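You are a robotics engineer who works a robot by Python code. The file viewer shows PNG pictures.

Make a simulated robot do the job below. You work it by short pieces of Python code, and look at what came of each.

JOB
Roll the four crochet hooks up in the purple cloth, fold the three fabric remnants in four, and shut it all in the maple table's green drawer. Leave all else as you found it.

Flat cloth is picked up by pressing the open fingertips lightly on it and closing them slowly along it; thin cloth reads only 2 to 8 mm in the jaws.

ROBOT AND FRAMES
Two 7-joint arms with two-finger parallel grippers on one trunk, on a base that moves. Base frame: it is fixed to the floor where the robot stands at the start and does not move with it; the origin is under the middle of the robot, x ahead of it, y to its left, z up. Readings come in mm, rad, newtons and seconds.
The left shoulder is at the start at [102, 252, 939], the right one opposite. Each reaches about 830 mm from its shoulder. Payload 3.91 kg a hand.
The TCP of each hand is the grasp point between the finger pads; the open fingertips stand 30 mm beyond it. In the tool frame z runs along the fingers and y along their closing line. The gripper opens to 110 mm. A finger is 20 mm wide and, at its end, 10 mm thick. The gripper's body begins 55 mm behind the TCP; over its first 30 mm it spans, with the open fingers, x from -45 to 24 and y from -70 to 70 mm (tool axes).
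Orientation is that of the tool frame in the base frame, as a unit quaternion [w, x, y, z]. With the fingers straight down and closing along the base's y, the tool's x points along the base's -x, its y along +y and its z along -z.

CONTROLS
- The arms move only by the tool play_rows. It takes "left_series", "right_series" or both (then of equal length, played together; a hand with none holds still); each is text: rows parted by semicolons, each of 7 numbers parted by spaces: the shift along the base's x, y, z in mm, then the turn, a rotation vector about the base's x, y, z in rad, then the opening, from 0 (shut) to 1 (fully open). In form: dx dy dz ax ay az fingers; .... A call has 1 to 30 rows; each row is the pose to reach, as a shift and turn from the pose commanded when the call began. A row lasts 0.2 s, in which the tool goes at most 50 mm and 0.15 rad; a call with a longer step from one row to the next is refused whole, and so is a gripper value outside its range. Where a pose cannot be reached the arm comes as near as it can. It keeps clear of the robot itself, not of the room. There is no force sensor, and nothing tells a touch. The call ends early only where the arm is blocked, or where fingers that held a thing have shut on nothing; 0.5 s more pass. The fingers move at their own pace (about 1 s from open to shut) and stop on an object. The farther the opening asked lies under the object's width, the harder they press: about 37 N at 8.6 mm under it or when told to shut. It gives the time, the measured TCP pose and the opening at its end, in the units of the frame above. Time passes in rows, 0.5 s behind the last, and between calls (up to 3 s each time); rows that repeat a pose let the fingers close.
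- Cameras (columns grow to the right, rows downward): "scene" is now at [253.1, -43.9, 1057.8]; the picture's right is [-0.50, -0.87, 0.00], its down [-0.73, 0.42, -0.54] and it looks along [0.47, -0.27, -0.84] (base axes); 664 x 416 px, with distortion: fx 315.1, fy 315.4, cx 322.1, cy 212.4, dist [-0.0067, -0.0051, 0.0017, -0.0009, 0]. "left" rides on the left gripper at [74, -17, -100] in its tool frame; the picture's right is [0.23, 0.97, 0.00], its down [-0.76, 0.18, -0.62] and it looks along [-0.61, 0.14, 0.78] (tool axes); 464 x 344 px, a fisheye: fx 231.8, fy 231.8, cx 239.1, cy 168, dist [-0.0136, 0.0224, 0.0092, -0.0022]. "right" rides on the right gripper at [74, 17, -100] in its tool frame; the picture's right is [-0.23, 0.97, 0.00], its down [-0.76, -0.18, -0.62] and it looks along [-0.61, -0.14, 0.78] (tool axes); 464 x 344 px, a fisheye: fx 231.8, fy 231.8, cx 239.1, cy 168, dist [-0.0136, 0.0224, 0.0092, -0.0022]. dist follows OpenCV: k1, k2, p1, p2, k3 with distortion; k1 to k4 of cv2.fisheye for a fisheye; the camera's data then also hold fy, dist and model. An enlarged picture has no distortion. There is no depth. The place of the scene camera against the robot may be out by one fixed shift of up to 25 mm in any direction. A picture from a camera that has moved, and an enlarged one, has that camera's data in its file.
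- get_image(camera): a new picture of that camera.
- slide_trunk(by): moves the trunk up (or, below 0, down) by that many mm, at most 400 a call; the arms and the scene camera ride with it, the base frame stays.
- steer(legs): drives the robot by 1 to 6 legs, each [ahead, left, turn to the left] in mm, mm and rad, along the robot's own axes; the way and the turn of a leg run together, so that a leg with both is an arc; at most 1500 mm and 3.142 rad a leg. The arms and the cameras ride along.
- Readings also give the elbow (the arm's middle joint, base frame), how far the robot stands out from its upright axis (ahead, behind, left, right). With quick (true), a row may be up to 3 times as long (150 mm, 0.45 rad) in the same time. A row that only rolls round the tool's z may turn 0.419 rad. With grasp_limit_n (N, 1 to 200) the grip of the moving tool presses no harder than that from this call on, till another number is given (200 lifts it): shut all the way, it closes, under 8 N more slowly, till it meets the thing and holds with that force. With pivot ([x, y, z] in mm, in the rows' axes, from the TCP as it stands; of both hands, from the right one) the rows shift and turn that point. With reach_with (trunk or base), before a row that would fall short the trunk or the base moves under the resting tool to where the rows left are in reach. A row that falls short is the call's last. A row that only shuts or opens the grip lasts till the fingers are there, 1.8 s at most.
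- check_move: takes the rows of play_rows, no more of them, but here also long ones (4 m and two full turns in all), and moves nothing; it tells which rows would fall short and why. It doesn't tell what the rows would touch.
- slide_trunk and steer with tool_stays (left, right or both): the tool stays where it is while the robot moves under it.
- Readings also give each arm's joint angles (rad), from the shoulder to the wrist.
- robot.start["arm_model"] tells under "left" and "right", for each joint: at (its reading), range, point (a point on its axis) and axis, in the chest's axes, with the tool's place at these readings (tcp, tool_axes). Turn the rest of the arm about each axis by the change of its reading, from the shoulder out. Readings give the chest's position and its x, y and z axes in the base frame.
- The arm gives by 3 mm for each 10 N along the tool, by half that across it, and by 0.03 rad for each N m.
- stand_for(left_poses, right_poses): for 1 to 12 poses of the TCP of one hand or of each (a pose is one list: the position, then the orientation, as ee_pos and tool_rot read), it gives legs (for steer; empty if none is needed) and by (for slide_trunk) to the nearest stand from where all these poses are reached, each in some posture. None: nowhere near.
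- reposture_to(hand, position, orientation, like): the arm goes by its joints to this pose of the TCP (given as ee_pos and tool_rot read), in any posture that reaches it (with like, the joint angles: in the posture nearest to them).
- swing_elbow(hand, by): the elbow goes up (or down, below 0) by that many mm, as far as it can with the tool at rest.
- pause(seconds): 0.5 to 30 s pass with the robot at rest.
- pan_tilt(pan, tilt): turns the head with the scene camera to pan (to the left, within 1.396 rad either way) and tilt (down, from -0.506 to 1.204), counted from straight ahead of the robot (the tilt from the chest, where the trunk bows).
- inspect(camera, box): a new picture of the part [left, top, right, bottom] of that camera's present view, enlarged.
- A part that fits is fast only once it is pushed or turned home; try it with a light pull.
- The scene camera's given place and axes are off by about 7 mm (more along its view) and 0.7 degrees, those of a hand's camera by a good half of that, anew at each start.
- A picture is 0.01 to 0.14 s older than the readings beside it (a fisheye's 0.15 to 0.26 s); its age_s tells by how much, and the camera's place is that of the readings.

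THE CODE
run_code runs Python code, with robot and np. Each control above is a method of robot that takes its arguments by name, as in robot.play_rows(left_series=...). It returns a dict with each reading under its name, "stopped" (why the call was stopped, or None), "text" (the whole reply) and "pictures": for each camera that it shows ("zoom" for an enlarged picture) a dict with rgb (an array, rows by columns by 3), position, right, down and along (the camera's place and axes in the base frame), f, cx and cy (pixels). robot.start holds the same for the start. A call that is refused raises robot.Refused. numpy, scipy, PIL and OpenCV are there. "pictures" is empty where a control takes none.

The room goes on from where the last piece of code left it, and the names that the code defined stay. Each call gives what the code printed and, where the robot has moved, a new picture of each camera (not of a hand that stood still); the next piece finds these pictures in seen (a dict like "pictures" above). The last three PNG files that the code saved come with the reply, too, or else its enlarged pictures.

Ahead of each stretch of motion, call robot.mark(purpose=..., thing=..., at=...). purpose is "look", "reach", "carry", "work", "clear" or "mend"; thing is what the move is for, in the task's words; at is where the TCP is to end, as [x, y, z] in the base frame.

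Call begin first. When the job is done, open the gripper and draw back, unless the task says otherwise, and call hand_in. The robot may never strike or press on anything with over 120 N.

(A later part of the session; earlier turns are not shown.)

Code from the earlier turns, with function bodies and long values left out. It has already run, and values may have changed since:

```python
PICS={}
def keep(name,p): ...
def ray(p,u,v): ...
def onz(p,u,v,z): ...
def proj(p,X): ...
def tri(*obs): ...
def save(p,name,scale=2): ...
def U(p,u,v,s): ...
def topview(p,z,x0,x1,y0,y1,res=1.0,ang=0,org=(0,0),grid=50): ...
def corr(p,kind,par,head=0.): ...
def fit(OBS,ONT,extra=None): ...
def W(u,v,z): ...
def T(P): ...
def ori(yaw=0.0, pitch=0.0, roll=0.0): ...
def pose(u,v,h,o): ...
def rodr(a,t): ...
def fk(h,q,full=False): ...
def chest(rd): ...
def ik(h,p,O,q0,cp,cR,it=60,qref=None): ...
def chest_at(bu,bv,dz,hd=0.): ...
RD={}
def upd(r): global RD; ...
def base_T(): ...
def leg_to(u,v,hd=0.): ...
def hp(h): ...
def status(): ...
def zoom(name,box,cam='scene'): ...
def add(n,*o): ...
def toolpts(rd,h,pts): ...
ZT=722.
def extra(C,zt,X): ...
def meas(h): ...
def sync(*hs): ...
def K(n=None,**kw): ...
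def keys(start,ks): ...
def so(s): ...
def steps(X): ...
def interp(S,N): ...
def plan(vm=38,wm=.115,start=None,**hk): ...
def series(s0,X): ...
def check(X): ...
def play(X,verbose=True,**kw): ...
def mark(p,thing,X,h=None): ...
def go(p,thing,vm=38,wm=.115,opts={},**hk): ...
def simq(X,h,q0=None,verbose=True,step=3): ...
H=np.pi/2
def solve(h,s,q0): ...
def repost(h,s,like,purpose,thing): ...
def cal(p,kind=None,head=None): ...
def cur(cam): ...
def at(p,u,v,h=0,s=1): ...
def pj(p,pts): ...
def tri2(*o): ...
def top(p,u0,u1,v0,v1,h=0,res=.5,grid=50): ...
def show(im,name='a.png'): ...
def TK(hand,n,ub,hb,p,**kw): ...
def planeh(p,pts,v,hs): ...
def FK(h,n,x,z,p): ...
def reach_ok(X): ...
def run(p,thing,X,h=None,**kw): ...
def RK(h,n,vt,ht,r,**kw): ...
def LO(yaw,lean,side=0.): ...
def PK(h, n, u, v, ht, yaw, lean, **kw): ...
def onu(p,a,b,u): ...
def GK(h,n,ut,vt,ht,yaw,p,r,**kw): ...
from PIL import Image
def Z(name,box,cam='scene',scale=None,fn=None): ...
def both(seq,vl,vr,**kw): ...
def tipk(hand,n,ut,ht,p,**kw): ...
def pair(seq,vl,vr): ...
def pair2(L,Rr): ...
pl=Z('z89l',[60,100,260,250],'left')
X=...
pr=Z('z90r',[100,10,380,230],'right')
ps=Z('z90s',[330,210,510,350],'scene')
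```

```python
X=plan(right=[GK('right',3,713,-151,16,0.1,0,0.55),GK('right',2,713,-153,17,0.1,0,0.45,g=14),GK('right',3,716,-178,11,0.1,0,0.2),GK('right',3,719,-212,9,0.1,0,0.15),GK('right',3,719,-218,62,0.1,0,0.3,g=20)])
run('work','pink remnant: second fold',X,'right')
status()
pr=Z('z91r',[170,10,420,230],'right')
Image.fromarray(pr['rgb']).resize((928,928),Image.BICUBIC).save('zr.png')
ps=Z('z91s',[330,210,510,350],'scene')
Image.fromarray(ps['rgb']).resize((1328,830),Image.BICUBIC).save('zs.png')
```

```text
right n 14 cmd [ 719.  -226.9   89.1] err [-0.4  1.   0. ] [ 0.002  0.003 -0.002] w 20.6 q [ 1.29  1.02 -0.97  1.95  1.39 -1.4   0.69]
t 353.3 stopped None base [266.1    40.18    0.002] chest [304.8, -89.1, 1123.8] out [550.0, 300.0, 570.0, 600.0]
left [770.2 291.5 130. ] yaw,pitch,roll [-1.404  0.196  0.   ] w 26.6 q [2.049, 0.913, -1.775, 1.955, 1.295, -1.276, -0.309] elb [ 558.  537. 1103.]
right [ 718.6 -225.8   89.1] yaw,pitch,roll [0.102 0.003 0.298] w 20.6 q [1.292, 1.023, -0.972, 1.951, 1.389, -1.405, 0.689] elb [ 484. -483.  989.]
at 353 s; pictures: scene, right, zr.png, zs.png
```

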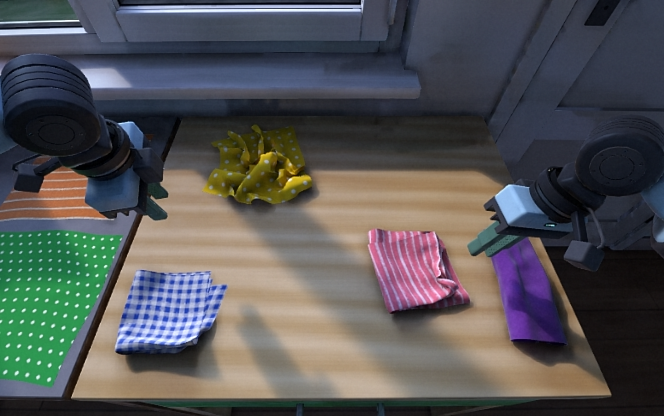

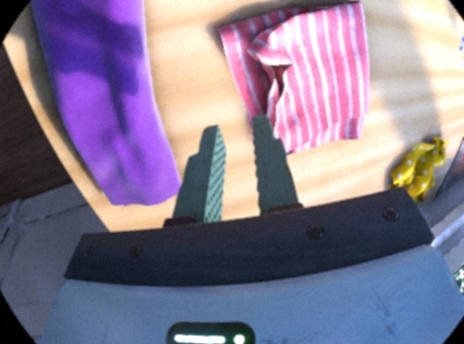

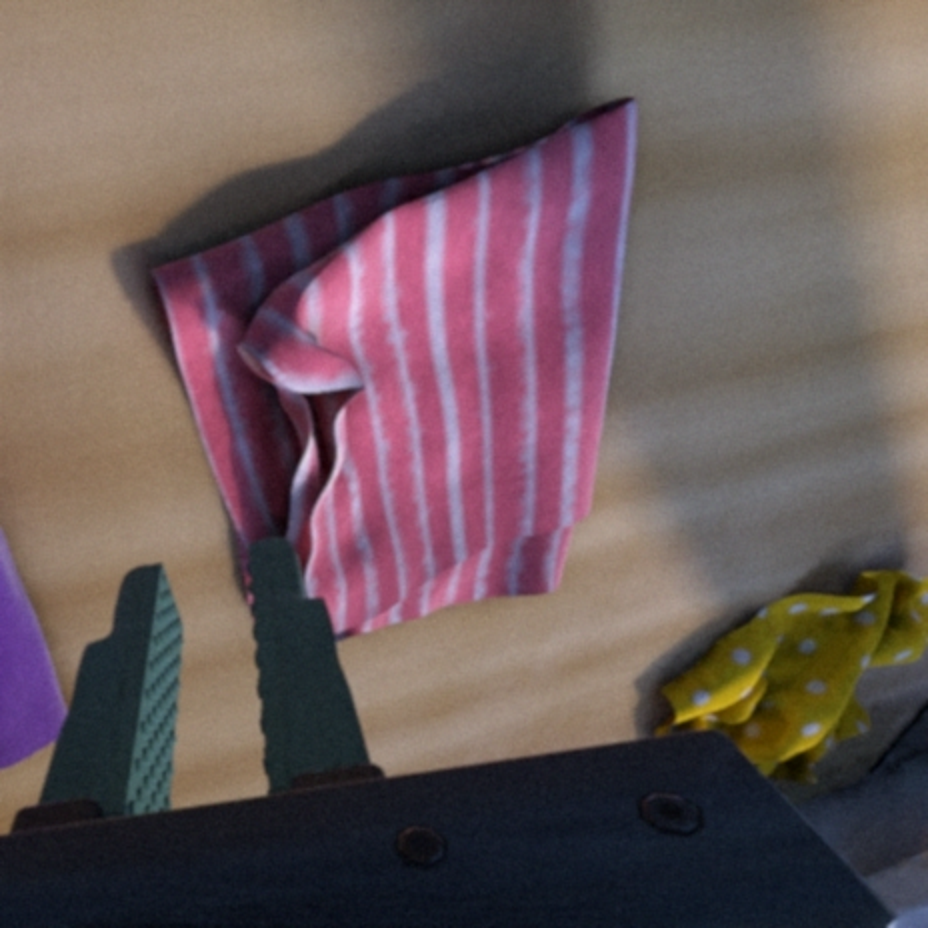

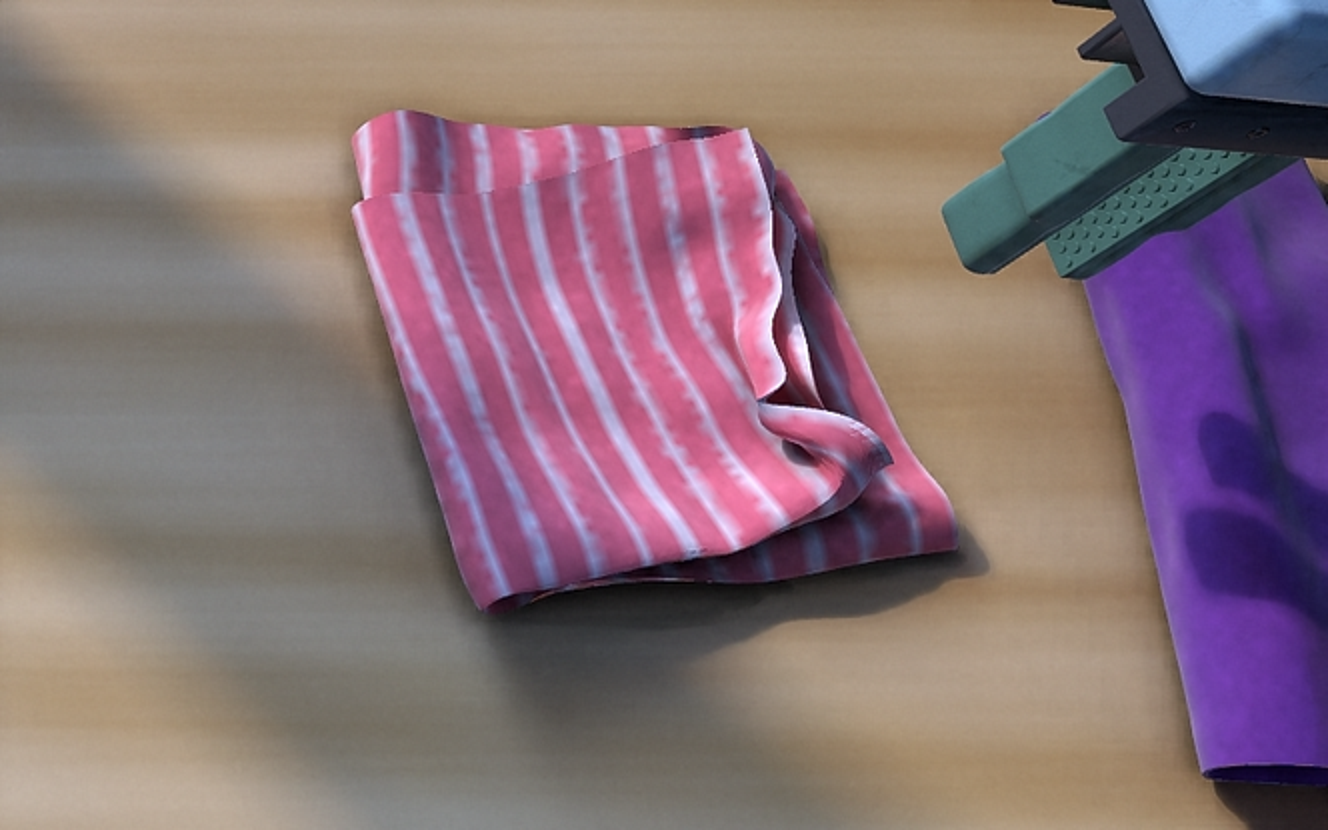

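```python
print('tip',tri2((pr,238/2,347/2),(ps,890/2,460/2)))
print('notch',tri2((pr,362/2,388/2),(ps,760/2,402/2)))
print('kink',tri2((pr,388/2,212/2),(ps,745/2,548/2)))
print('Rn',tri2((pr,152/2,270/2),(ps,958/2,548/2)),'F2n',tri2((pr,636/2,97/2),(ps,485/2,610/2)))
print('topfar',[at(ps,748/2,128/2,h) for h in (5,15,25)])
```

```text
tip (array([ 678.2, -188.7,   11.5]), array([0., 0.]))
notch (array([ 693.6, -154.5,   16.9]), array([0.7, 0.7]))
kink (array([ 654.6, -144.2,   10. ]), array([0.4, 0.4]))
Rn (array([ 658.2, -206.2,   -0.7]), array([0.3, 0.3])) F2n (array([639.2, -72.6,   9.4]), array([1.4, 1.4]))
topfar [array([ 789.6, -174.8,    5. ]), array([ 783.3, -170.6,   15. ]), array([ 777.1, -166.4,   25. ])]
at 353 s; pictures: none, as the robot has not moved
```

```python
X=plan(right=[GK('right',5,684,-134,34,0.14,-0.1,0,g=50),K(2,u=686,v=-133,h=31,pitch=-0.12),K(1,h=30),K(1),K(7,u=543,v=-142,h=31,yaw=0.0,pitch=-0.22),K(1),K(3,u=556,h=85,pitch=-0.25)])
print(reach_ok(X))
run('carry','pink remnant, folded: to the table edge',X,'right')
status()
pr=Z('z92r',[110,10,390,230],'right')
Image.fromarray(pr['rgb']).resize((928,928),Image.BICUBIC).save('zr.png')
show(top(cur('right'),470,700,-270,-30,0,0.3,20),'a.png')
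```

```text
True
right n 20 cmd [ 556. -142.   85.] err [-0.   1.   0.5] [ 0.006  0.002 -0.001] w 48.6 q [ 1.32  0.82 -1.22  2.35  1.31 -1.78  1.44]
t 357.7 stopped None base [266.1    40.18    0.002] chest [305.0, -89.1, 1123.3] out [550.0, 300.0, 570.0, 550.0]
left [770.2 291.5 130.3] yaw,pitch,roll [-1.404  0.196  0.   ] w 26.6 q [2.051, 0.913, -1.775, 1.955, 1.295, -1.278, -0.309] elb [ 558.  537. 1103.]
right [ 556.  -141.    85.5] yaw,pitch,roll [ 0.006 -0.248 -0.001] w 48.6 q [1.323, 0.819, -1.216, 2.347, 1.311, -1.785, 1.436] elb [ 523. -436.  953.]
at 358 s; pictures: scene, right, zr.png, a.png
```

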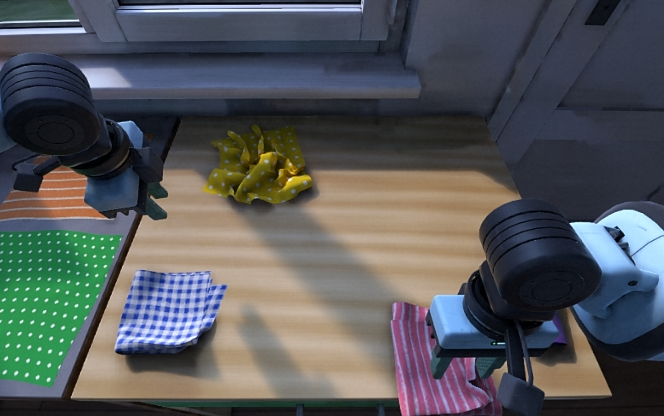

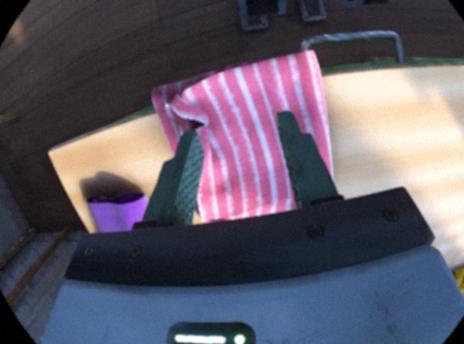

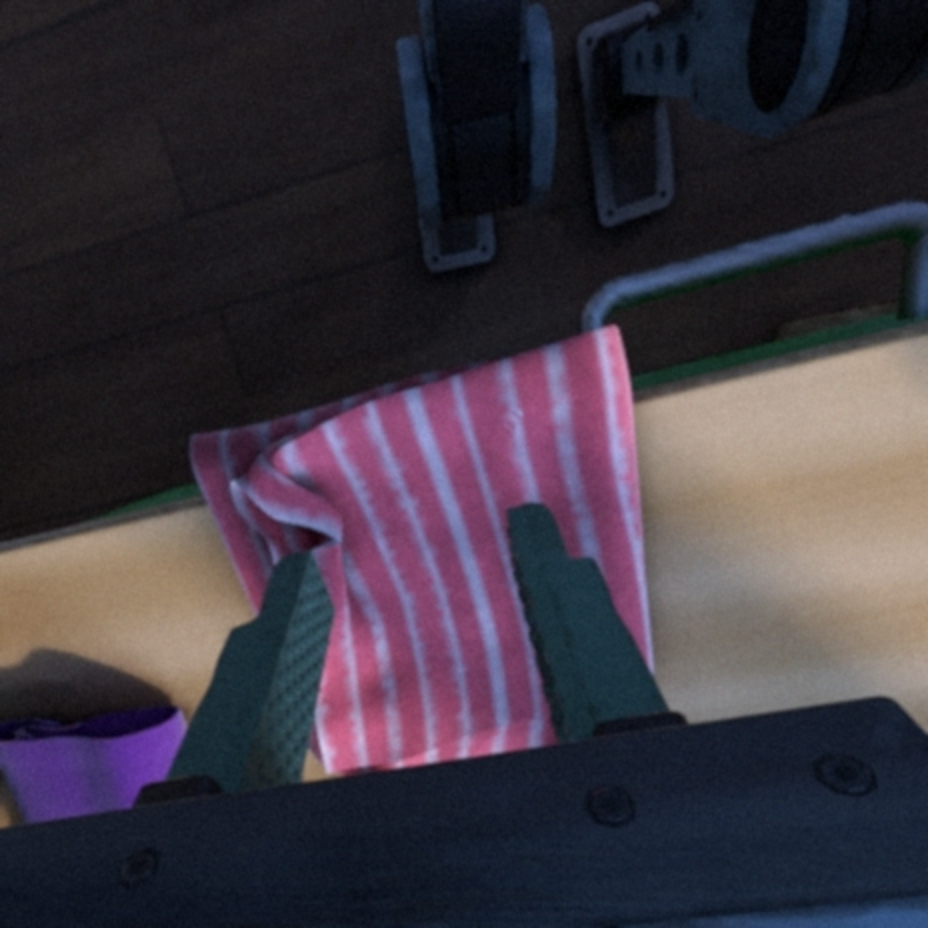

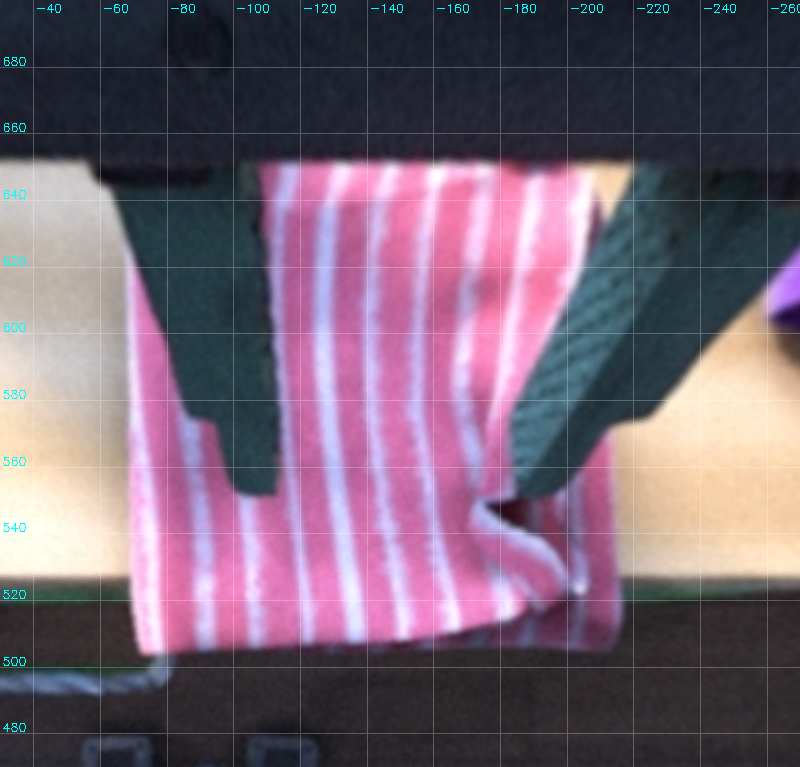

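```python
ps=Z('y1s',[195,112,325,215],'scene')
Image.fromarray(ps['rgb']).resize((1328,830),Image.BICUBIC).save('zs.png')
pl=Z('y1l',[225,95,400,230],'left')
Image.fromarray(pl['rgb']).resize((928,928),Image.BICUBIC).save('zl.png')
show(top(ps,840,1130,40,330,3,0.32,25),'a.png')
```

```text
at 358 s; pictures: zs.png, zl.png, a.png
```

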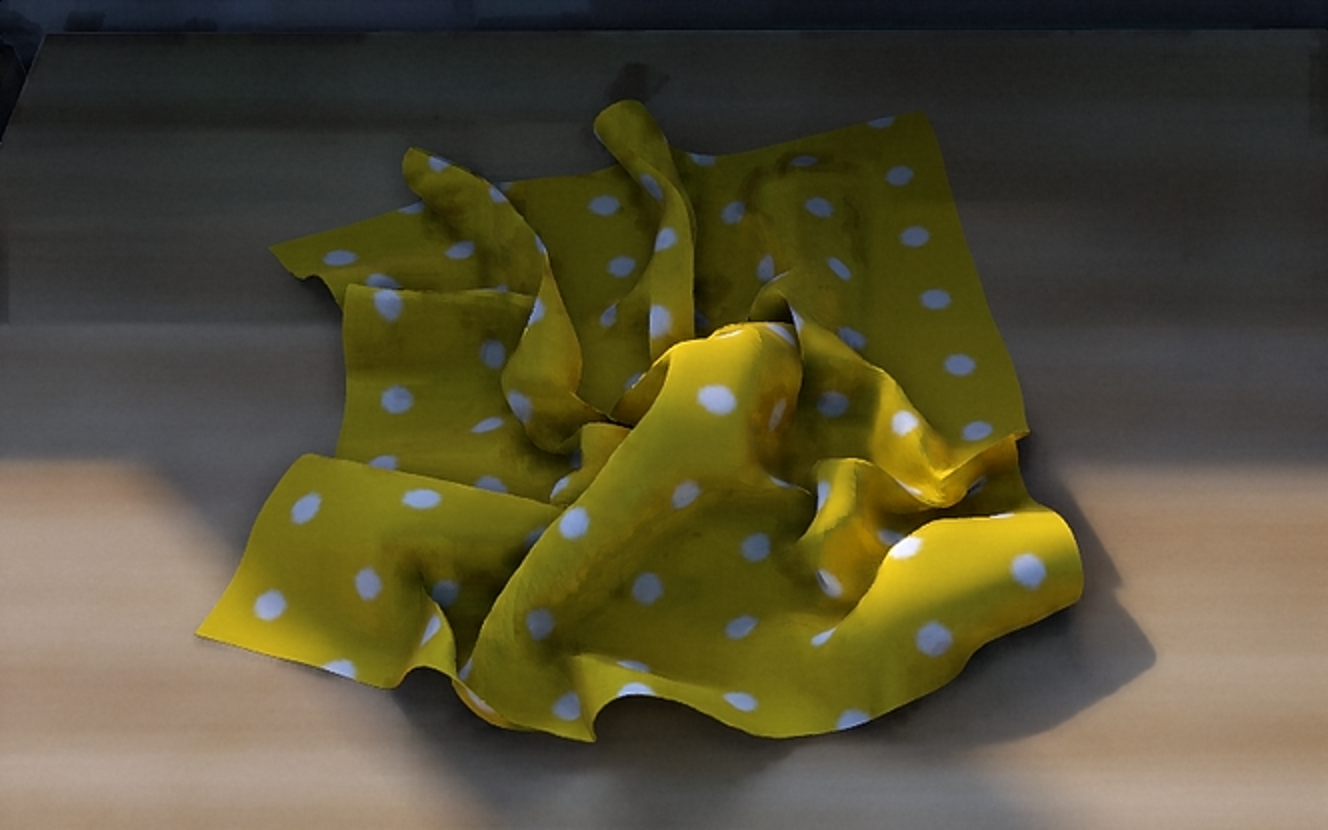

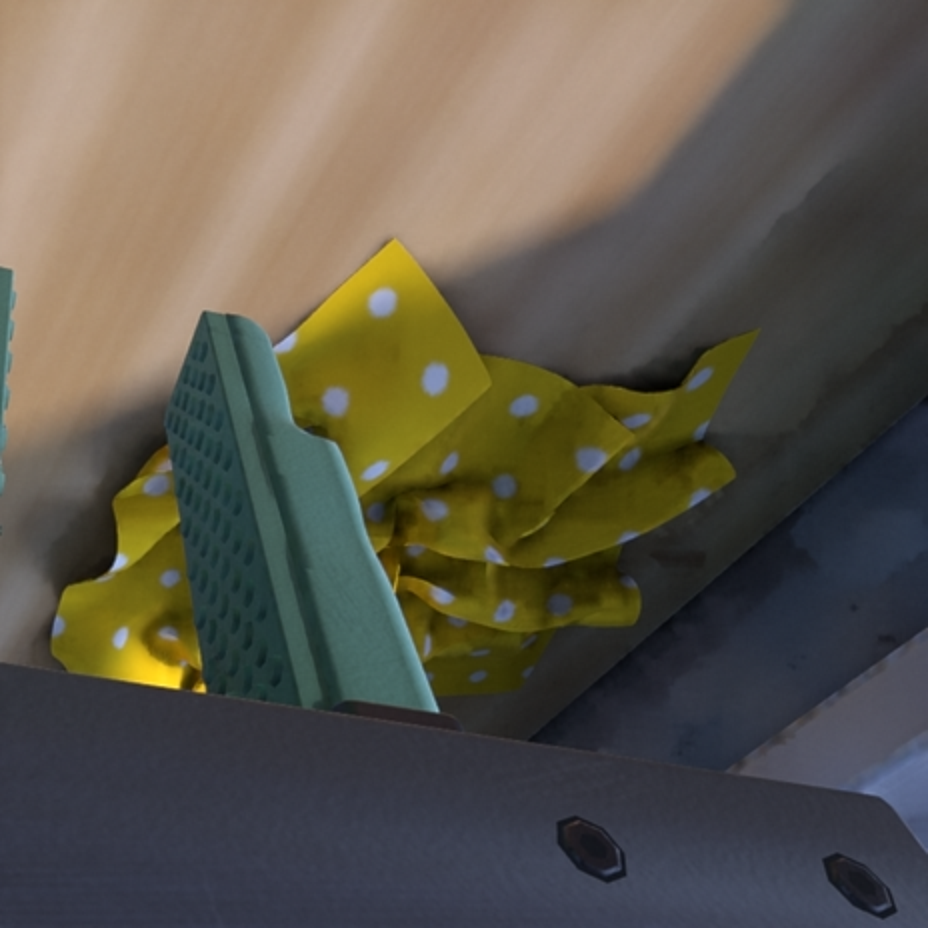

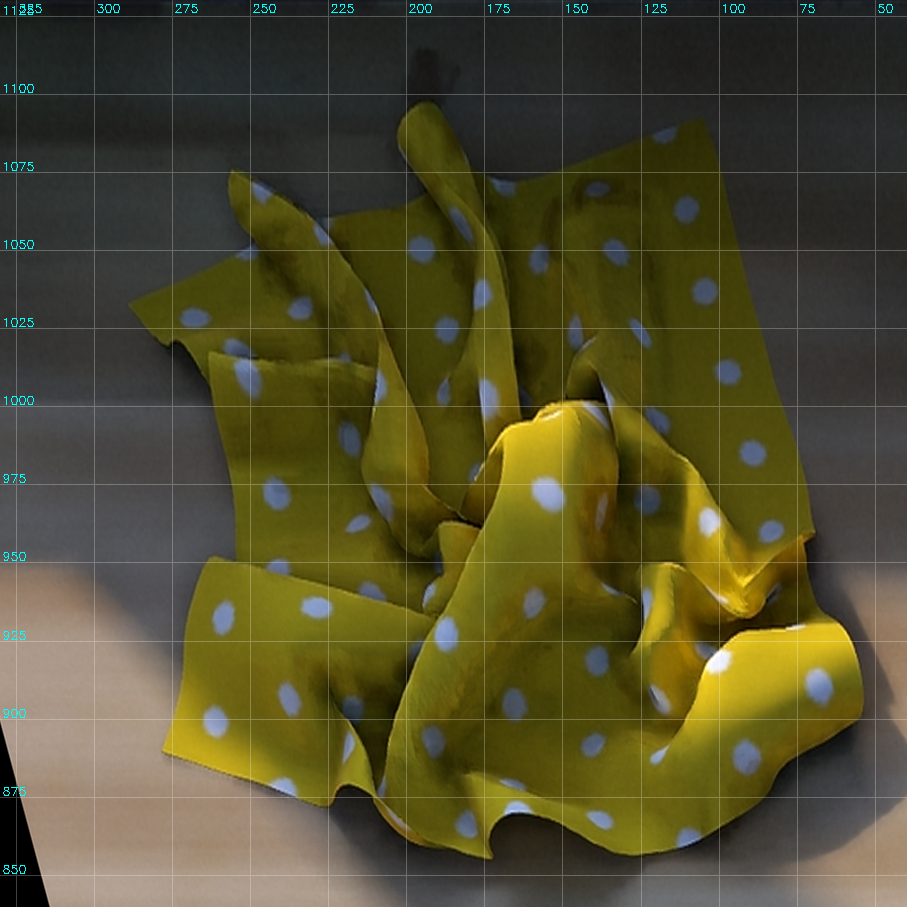

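```python
pr=cur('right'); Image.fromarray(pr['rgb']).resize((928,688)).save('zr.png')
pz=cal(PICS['z92r'])
print('foot',at(pz,460/2,268/2,-715),at(pz,635/2,222/2,-715))
print('knee',[at(pz,480/2,212/2,h) for h in (-450,-350,-250)],[at(pz,770/2,135/2,h) for h in (-450,-350,-250)])
print({k:(np.round(v,1) if not isinstance(v,(str,dict,type(None))) else v) for k,v in RD.items() if k not in ('pictures','text') and not isinstance(v,dict)})
print(robot.start['text'][:1500])
```

```text
foot [ 360.7  -78.9 -715. ] [ 364.4  155.9 -715. ]
knee [array([ 365.6,  -65.4, -450. ]), array([ 388.4,  -74.6, -350. ]), array([ 411.1,  -83.8, -250. ])] [array([ 371.8,  192.1, -450. ]), array([ 393.6,  142.8, -350. ]), array([ 415.4,   93.6, -250. ])]
{'stopped': None, 'time_s': np.float64(357.7), 'left_ee_pos': array([822.7, -38. , 852.3]), 'left_tool_rot': array([0.1, 0.8, 0.6, 0. ]), 'left_grip_width': np.float64(26.6), 'left_joint angles': array([ 2.1,  0.9, -1.8,  2. ,  1.3, -1.3, -0.3]), 'left_elbow': array([ 725.1,  272.1, 1103. ]), 'right_ee_pos': array([ 454.4, -350. ,  807.5]), 'right_tool_rot': array([-0.1,  0.2,  1. ,  0. ]), 'right_grip_width': np.float64(48.6), 'right_joint angles': array([ 1.3,  0.8, -1.2,  2.3,  1.3, -1.8,  1.4]), 'right_elbow': array([ 307.2, -608.1,  953.1]), "right joints allow a turn about the tool's z of": array([ 1.6, -4.4]), 'trunk travel left (down, up)': array([-378.,  136.]), 'robot x, y, heading': array([260.2, -68.7,  -0.4]), 'stands out': array([550., 300., 570., 550.]), 'chest position': array([ 305. ,  -89.1, 1123.3]), 'chest axes': array([[ 0.8, -0.3, -0.5],
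       [ 0.4,  0.9, -0. ],
       [ 0.4, -0.2,  0.9]]), 'head pan, tilt': array([-0. ,  0.9])}
time_s: 0.0
left_ee_pos: [368.8, -6.6, 745.5]
left_tool_rot: [0.001, 0.0, 1.0, 0.001]
left_grip_width: 110.0
left_joint angles: [2.128, 0.213, -1.475, 2.098, 1.497, -1.695, 1.876]
left_elbow: [431.2, 293.0, 900.0]
right_ee_pos: [353.2, -386.2, 779.1]
right_tool_rot: [0.003, -0.001, 1.0, -0.004]
right_grip_width: 110.0
right_joint angles: [0.873, 1.831, -0.201, 2.414, 1.731, -1.381, 0.775]
right_elbow: [114.9, -575.0, 1023.0]
trunk travel left (down, up): [-199.0, 316.0]
robot x, y, heading: [1.1, 0.0, 0.002]
stands out: [500.0, 320.0, 360.0, 650.0]
chest position: [85.9, 0.0, 951.4]
chest axes: [[0.7765, 0.0, -0.6301], [0.0, 1.0, 0.0], [0.6301, 0.0, 0.7765]]
head pan, tilt: [-0.522, 0.995]
at 358 s; pictures: zr.png
```

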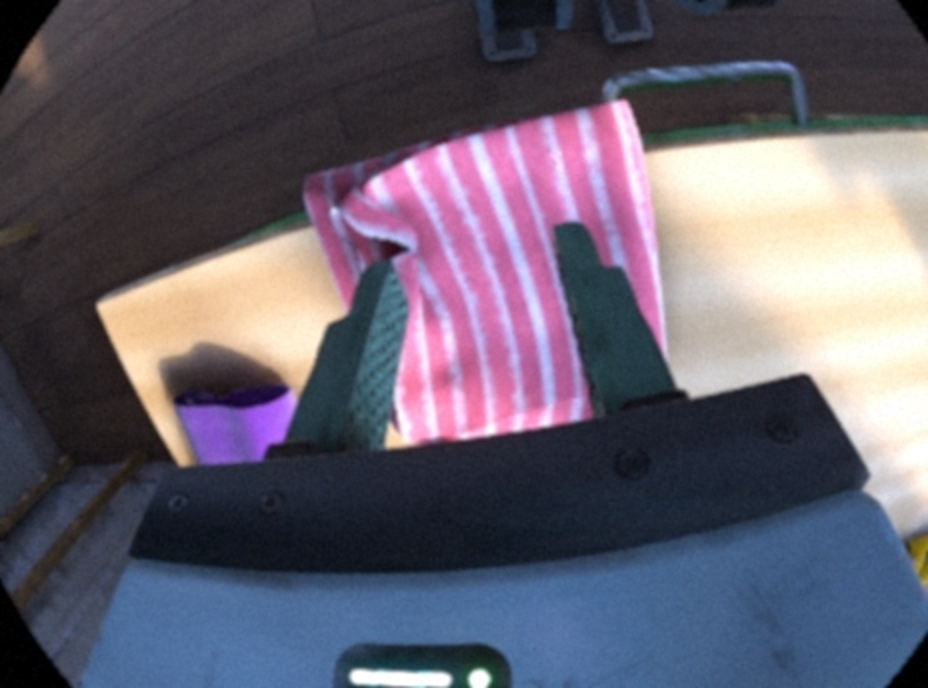

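```python
robot.mark(purpose='reach',thing='yellow remnant: near corners',at=[float(x) for x in W(905,70,ZT+70)])
r=robot.steer(legs=[leg_to(315,90)])
upd(r); sync(); status()
X=plan(right=[K(8,u=800,v=10,h=110,yaw=1.1,pitch=0,g=32),K(6,u=895,v=68,h=85,yaw=2.05,pitch=0,roll=0,g=26)],
       left=[K(4),K(10,u=901,v=264,h=72,yaw=-1.83,pitch=0,roll=0,g=25)])
run('reach','yellow remnant: near corners',X,'right')
status()
pl=Z('y2l',[150,40,330,220],'left'); pr=Z('y2r',[140,40,320,220],'right')
Image.fromarray(pl['rgb']).resize((928,928),Image.BICUBIC).save('zl.png')
Image.fromarray(pr['rgb']).resize((928,928),Image.BICUBIC).save('zr.png')
```

```text
t 359.2 stopped None base [313.609  94.597   0.   ] chest [369.1, -62.5, 1123.1] out [550.0, 300.0, 570.0, 550.0]
left [819.  340.4 129.6] yaw,pitch,roll [-1.406  0.196  0.   ] w 26.6 q [2.051, 0.913, -1.775, 1.955, 1.295, -1.278, -0.309] elb [ 607.  586. 1102.]
right [603.4 -91.5  85. ] yaw,pitch,roll [ 0.004 -0.25  -0.001] w 48.6 q [1.321, 0.819, -1.216, 2.346, 1.311, -1.785, 1.435] elb [ 569. -387.  952.]
right n 19 cmd [895.  68.  85.] err [-0.1  0.2  0.6] [-0.002 -0.003 -0.003] w 26.6 q [ 1.77  0.11 -1.42  1.11  1.25 -1.54 -1.07]
left n 19 cmd [901. 264.  72.] err [-0.4 -0.1  0.1] [-0.003 -0.004 -0.005] w 26.6 q [ 1.93  0.48 -1.74  1.32  1.51 -1.31 -0.98]
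t 363.4 stopped None base [313.844  94.808   0.   ] chest [368.8, -62.5, 1123.3] out [650.0, 300.0, 460.0, 330.0]
left [900.6 263.9  72.1] yaw,pitch,roll [-1.833 -0.004 -0.005] w 26.6 q [1.932, 0.483, -1.744, 1.323, 1.511, -1.309, -0.976] elb [ 685.  469. 1065.]
right [894.9  68.2  85.6] yaw,pitch,roll [ 2.048 -0.003 -0.003] w 26.6 q [1.766, 0.112, -1.421, 1.11, 1.248, -1.539, -1.066] elb [ 701. -171. 1018.]
at 363 s; pictures: scene, right, left, zl.png, zr.png
```

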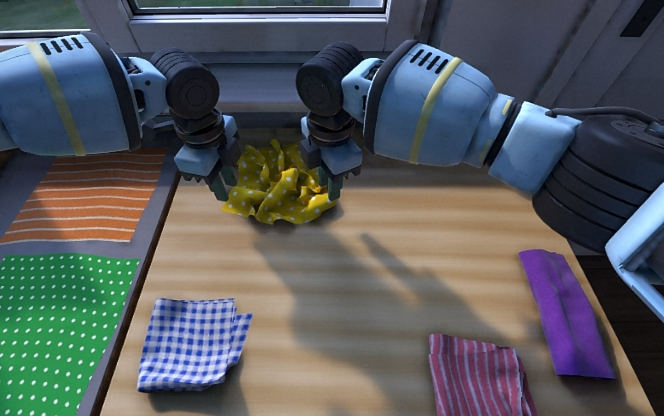

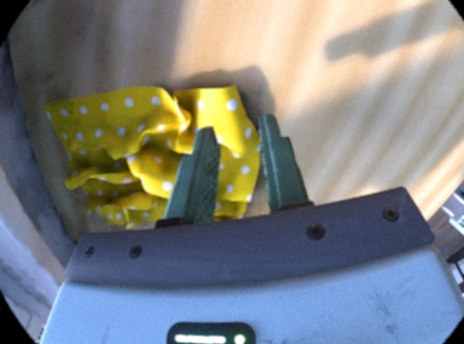

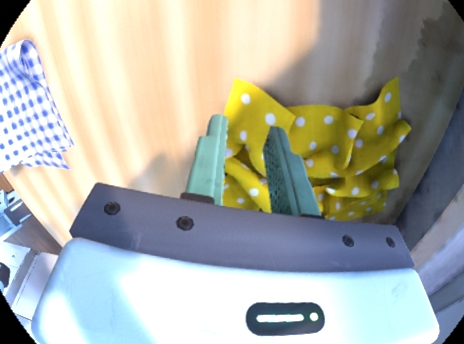

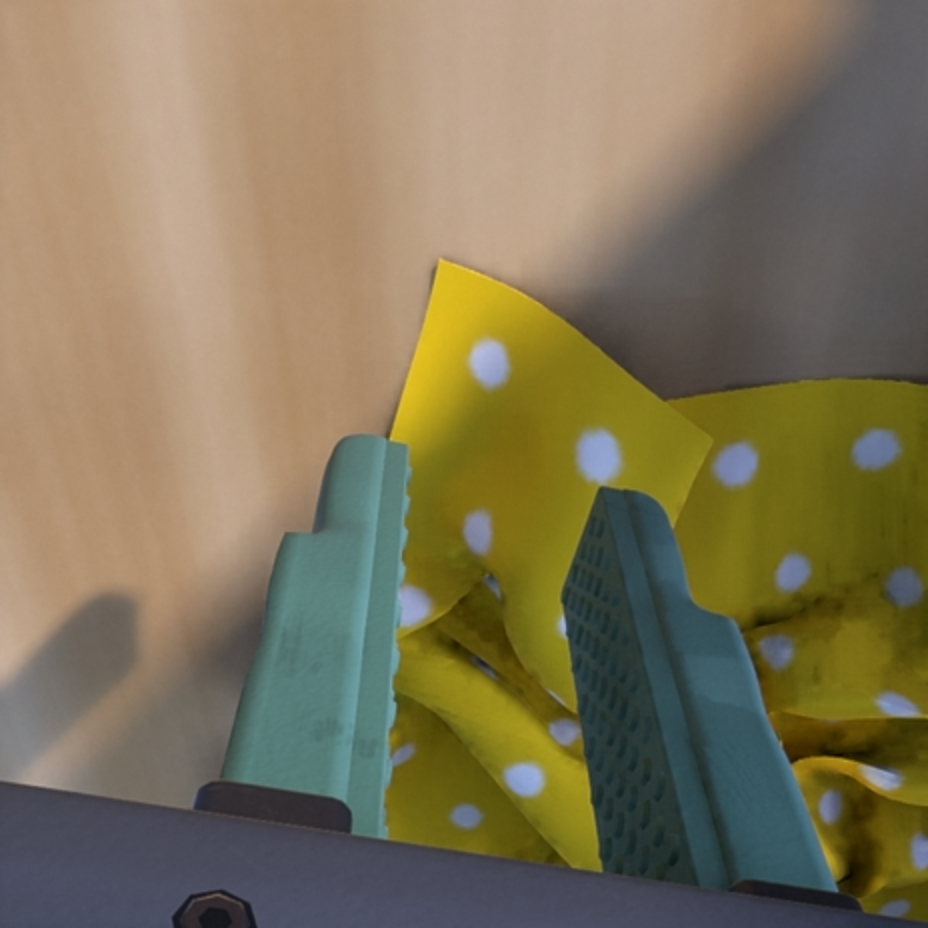

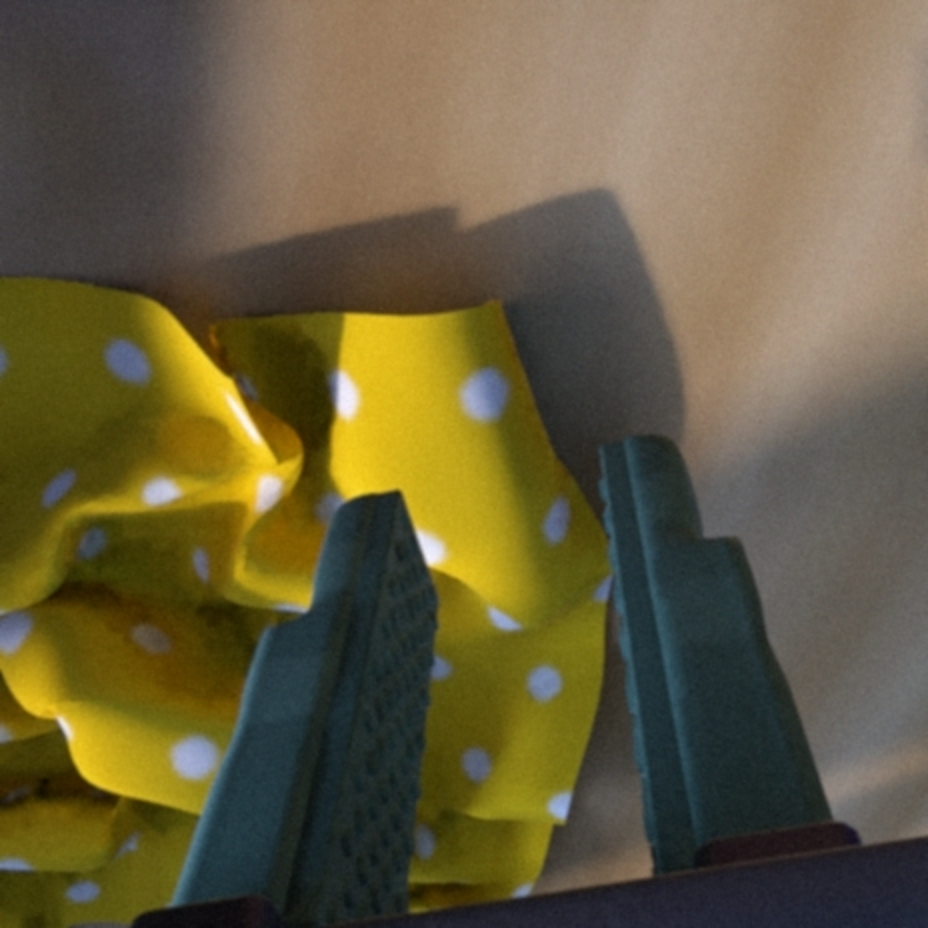

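```python
s1=cal(PICS['y1s']); l1=cal(PICS['y1l'])
for n,a,b in (('cornerR',(497,300),(1082,598)),('dot1',(484,393),(1029,570)),('dot2',(556,520),(934,638)),('dot3',(428,548),(905,547)),('dot4',(345,392),(1000,516)),('dot5',(603,590),(853,720))):
    print(n,tri2((pr,a[0]/2,a[1]/2),(s1,b[0]/2,b[1]/2)))
for n,a,b,c in (('cornerL',(440,258),(195,633),(394,238)),('dotL',(488,363),(270,604),(382,302)),('dotL2',(598,456),(306,507),(435,379)),('dotL3',(477,532),(368,583),(335,402))):
    print(n,tri2((pl,a[0]/2,a[1]/2),(s1,b[0]/2,b[1]/2)),tri2((pl,a[0]/2,a[1]/2),(l1,c[0]/2,c[1]/2)))
print([at(pl,440/2,258/2,h) for h in (-3,0,3)],at(pl,392/2,440/2,-2))
```

```text
cornerR (array([900.2,  54.1,   3.9]), array([0.3, 0.3]))
dot1 (array([899.7,  66.7,  15.1]), array([0.1, 0.1]))
dot2 (array([880.7,  89.7,  11.3]), array([0.2, 0.2]))
dot3 (array([903.7,  97.3,  18.8]), array([0.6, 0.6]))
dot4 (array([923.2,  75. ,   9. ]), array([0.3, 0.3]))
dot5 (array([864.2, 110. ,  -0.5]), array([0.1, 0.1]))
cornerL (array([898. , 285.3,  -9.1]), array([2.1, 2.1])) (array([896.7, 287.9,  -6.3]), array([0.2, 0.2]))
dotL (array([906.1, 266.9,  -7.5]), array([2.1, 2.1])) (array([904.6, 270.1,  -4.7]), array([0.3, 0.3]))
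dotL2 (array([924.9, 256.2,   9.1]), array([1.8, 1.8])) (array([923.2, 259.4,  11.8]), array([0.4, 0.4]))
dotL3 (array([903.3, 237.9,   3.8]), array([2.2, 2.2])) (array([901.8, 241.5,   6.7]), array([0.1, 0.1]))
[array([896.8, 288.7,  -3. ]), array([897. , 289.6,  -0. ]), array([897.1, 290.5,   3. ])] [886.4 256.5  -2. ]
at 363 s; pictures: none, as the robot has not moved
```

```python
X=plan(right=[K(2,u=904.4,v=71,h=54,yaw=2.14,g=30),K(3,h=26.5),K(1),K(4,g=7),K(1,g=0),K(3,u=895,v=62,h=66,yaw=1.95)],
       left=[K(2,u=906.5,v=272,h=48,yaw=-1.885,g=25),K(3,h=23.5),K(1),K(4,g=7),K(1,g=0),K(3,u=897,v=272,h=62,yaw=-1.78)])
run('reach','yellow remnant: near corners',X,'right',grasp_limit_n=10)
status()
```

```text
right n 14 cmd [895.  62.  66.] err [-0. -0. -0.] [ 0.     0.005 -0.004] w 2.0 q [ 1.74  0.12 -1.44  1.1   1.23 -1.5  -0.98]
left n 14 cmd [897. 272.  62.] err [-0.2  0.3  0.7] [-0.    -0.004 -0.002] w 1.6 q [ 1.92  0.5  -1.75  1.34  1.5  -1.29 -0.92]
t 373.8 stopped None base [313.753  94.768   0.   ] chest [368.8, -62.5, 1123.2] out [640.0, 300.0, 460.0, 330.0]
left [896.8 272.3  62.7] yaw,pitch,roll [-1.78  -0.004 -0.002] w 1.6 q [1.918, 0.504, -1.751, 1.339, 1.499, -1.293, -0.925] elb [ 682.  476. 1061.]
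right [895.  62.  66.] yaw,pitch,roll [ 1.95   0.005 -0.004] w 2.0 q [1.744, 0.122, -1.44, 1.103, 1.234, -1.503, -0.977] elb [ 698. -174. 1009.]
at 374 s; pictures: scene, right, left
```

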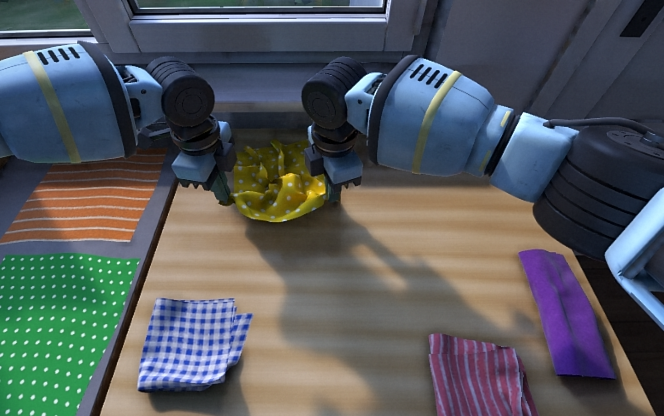

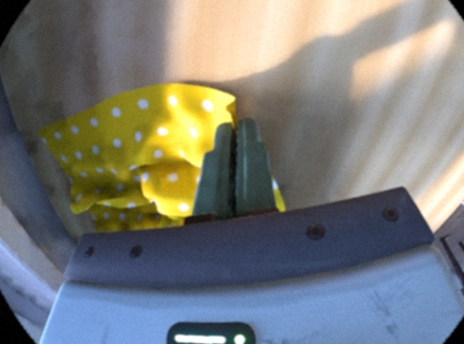

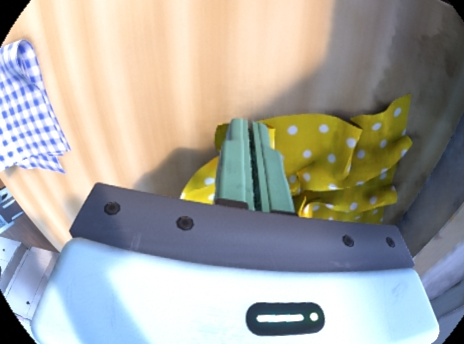

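```python
X=plan(right=[K(6,u=890,v=15,h=200,yaw=1.7,pitch=0.25),K(6,u=925,v=-45,h=328,yaw=H,pitch=0.5)],
       left=[K(6,u=890,v=245,h=198,yaw=-1.65,pitch=0.25),K(6,u=925,v=189,h=325,yaw=-H,pitch=0.5)])
run('work','yellow remnant: shake it open',X,'right')
status()
ps=Z('y3s',[180,20,480,320],'scene')
Image.fromarray(ps['rgb']).resize((1328,830),Image.BICUBIC).save('zs.png')
```

```text
right n 12 cmd [925. -45. 328.] err [-0.2  0.   0.5] [-0.002  0.002 -0.006] w 2.0 q [ 2.07  0.5  -1.25  1.65  1.13 -1.66 -0.52]
left n 12 cmd [925. 189. 325.] err [-0.5 -0.1  0.8] [-0.002 -0.002 -0.004] w 1.6 q [ 2.33  0.45 -1.63  1.6   1.35 -1.42 -0.39]
t 376.7 stopped None base [313.753  94.768   0.   ] chest [368.9, -62.4, 1123.4] out [640.0, 300.0, 440.0, 460.0]
left [924.5 188.9 325.8] yaw,pitch,roll [-1.572  0.498 -0.004] w 1.6 q [2.332, 0.447, -1.627, 1.604, 1.351, -1.417, -0.393] elb [ 683.  458. 1193.]
right [924.8 -45.  328.5] yaw,pitch,roll [ 1.569  0.502 -0.006] w 2.0 q [2.066, 0.503, -1.253, 1.649, 1.134, -1.66, -0.515] elb [ 687. -298. 1122.]
at 378 s; pictures: scene, right, left, zs.png
```

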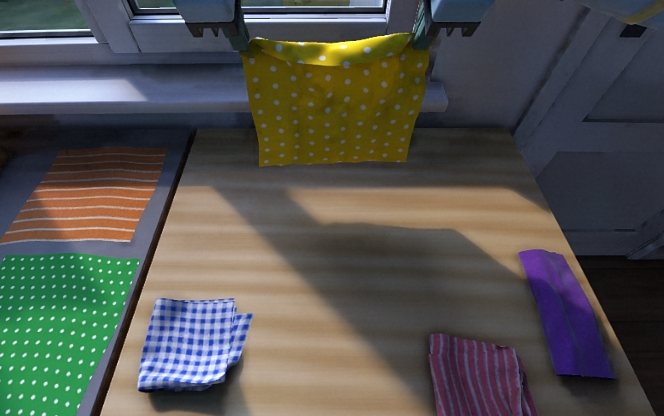

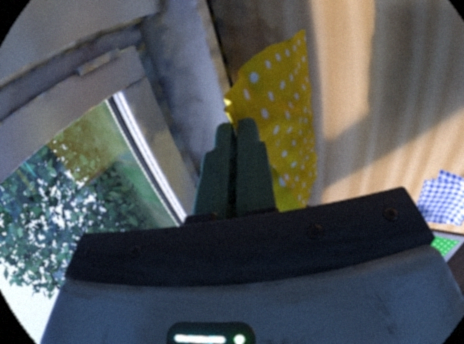

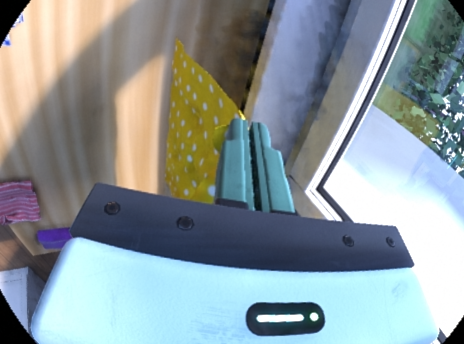

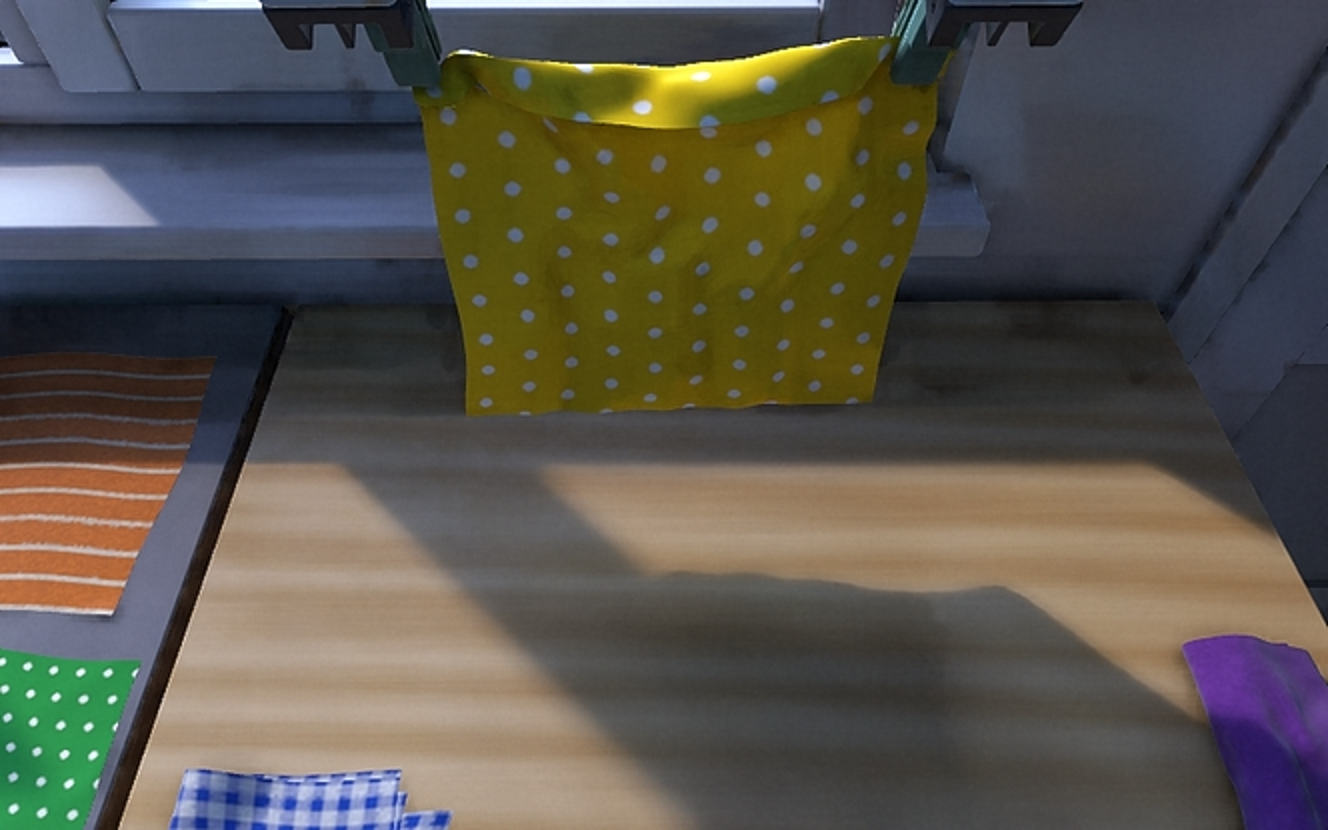

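```python
pl=cur('left'); pr=cur('right')
print(tri2((ps,467/2,415/2),(pl,178,36)), tri2((ps,872/2,403/2),(pr,304,29)))
```

```text
(array([961. , 207. ,  40.9]), array([0.5, 0.5])) (array([951.4, -77.2,  63.5]), array([1.7, 1.7]))
at 378 s; pictures: none, as the robot has not moved
```

```python
L=[(3,935,188,255,0.48),(4,860,187,202,0.35),(4,780,187,150,0.2),(3,716,187,110,0.05)]
Rr=[(3,935,-56,238,0.48),(4,860,-59,188,0.35),(4,782,-59,138,0.2),(3,720,-59,100,0.05)]
X=plan(**pair2(L,Rr))
run('work','yellow remnant: lay its lower half flat',X,'right')
status()
ps=Z('y4s',[190,140,470,370],'scene')
Image.fromarray(ps['rgb']).resize((1328,830),Image.BICUBIC).save('zs.png')
```

```text
left n 14 cmd [714.5 187.  135.7] err [-0.4 -0.4  0.6] [-0.002 -0.003 -0.002] w 1.6 q [ 2.04  0.55 -1.75  2.12  1.39 -1.41  0.02]
right n 14 cmd [718.5 -59.  128.4] err [-0.7  0.3 -0.3] [-0.001 -0.004  0.001] w 2.0 q [ 1.66  0.71 -1.37  2.17  1.23 -1.68 -0.16]
t 381.7 stopped None base [313.844  94.808   0.   ] chest [368.6, -62.3, 1125.0] out [460.0, 300.0, 470.0, 510.0]
left [714.1 186.6 136.3] yaw,pitch,roll [-1.573  0.047 -0.002] w 1.6 q [2.037, 0.55, -1.754, 2.121, 1.391, -1.414, 0.017] elb [ 679.  491. 1100.]
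right [717.8 -58.7 128.1] yaw,pitch,roll [1.57  0.046 0.001] w 2.0 q [1.665, 0.707, -1.37, 2.169, 1.234, -1.677, -0.159] elb [ 634. -357. 1014.]
at 382 s; pictures: scene, right, left, zs.png
```

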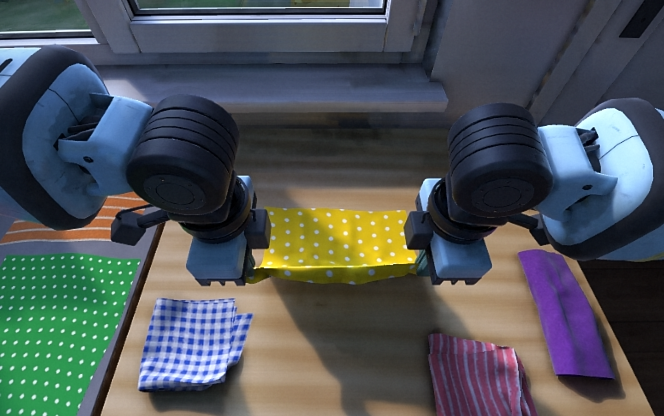

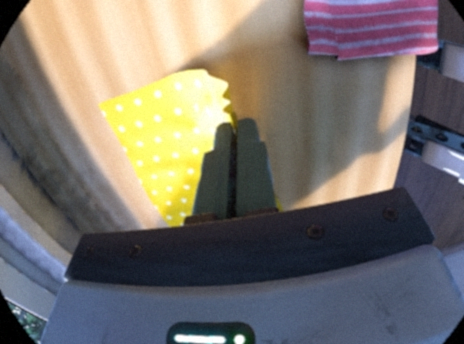

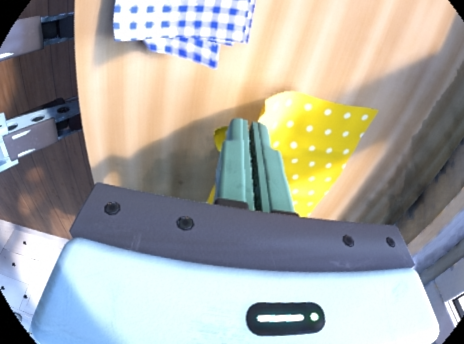

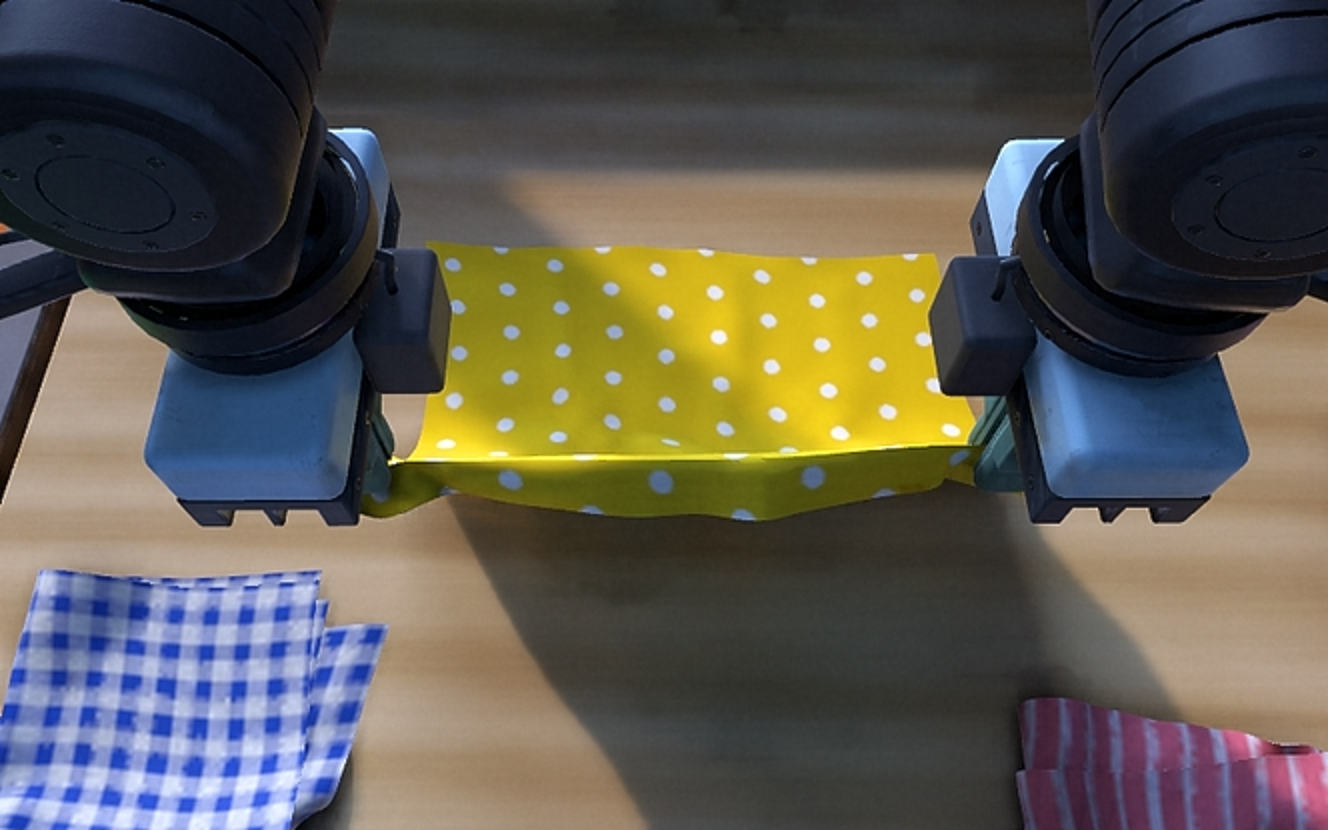

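```python
l0=cur('left'); r0=cur('right')
print('FL',at(ps,426/2,241/2,0),at(l0,377,109,0),'FR',at(ps,936/2,254/2,0),at(r0,100,104,0))
print('Ledge',at(ps,427/2,400/2,0),'Redge',at(ps,966/2,400/2,0))
L=[(3,775,189,102,-0.05),(3,822,192,72,-0.2),(3,852,194,34,-0.3)]
Rr=[(3,770,-59,92,-0.05),(3,810,-58,66,-0.2),(3,835,-57,34,-0.3)]
X=plan(**pair2(L,Rr)); print(reach_ok(X))
X2=plan(**pair2(L+[(3,890,194,9,-0.2)],Rr+[(3,880,-57,9,-0.2)])); print(reach_ok(X2))
```

```text
FL [899.9 196.   -0. ] [894.7 202.   -0. ] FR [890.1 -82.3  -0. ] [885.6 -84.2  -0. ]
Ledge [801.1 185.2  -0. ] Redge [800.3 -83.2  -0. ]
True
True
at 382 s; pictures: scene
```

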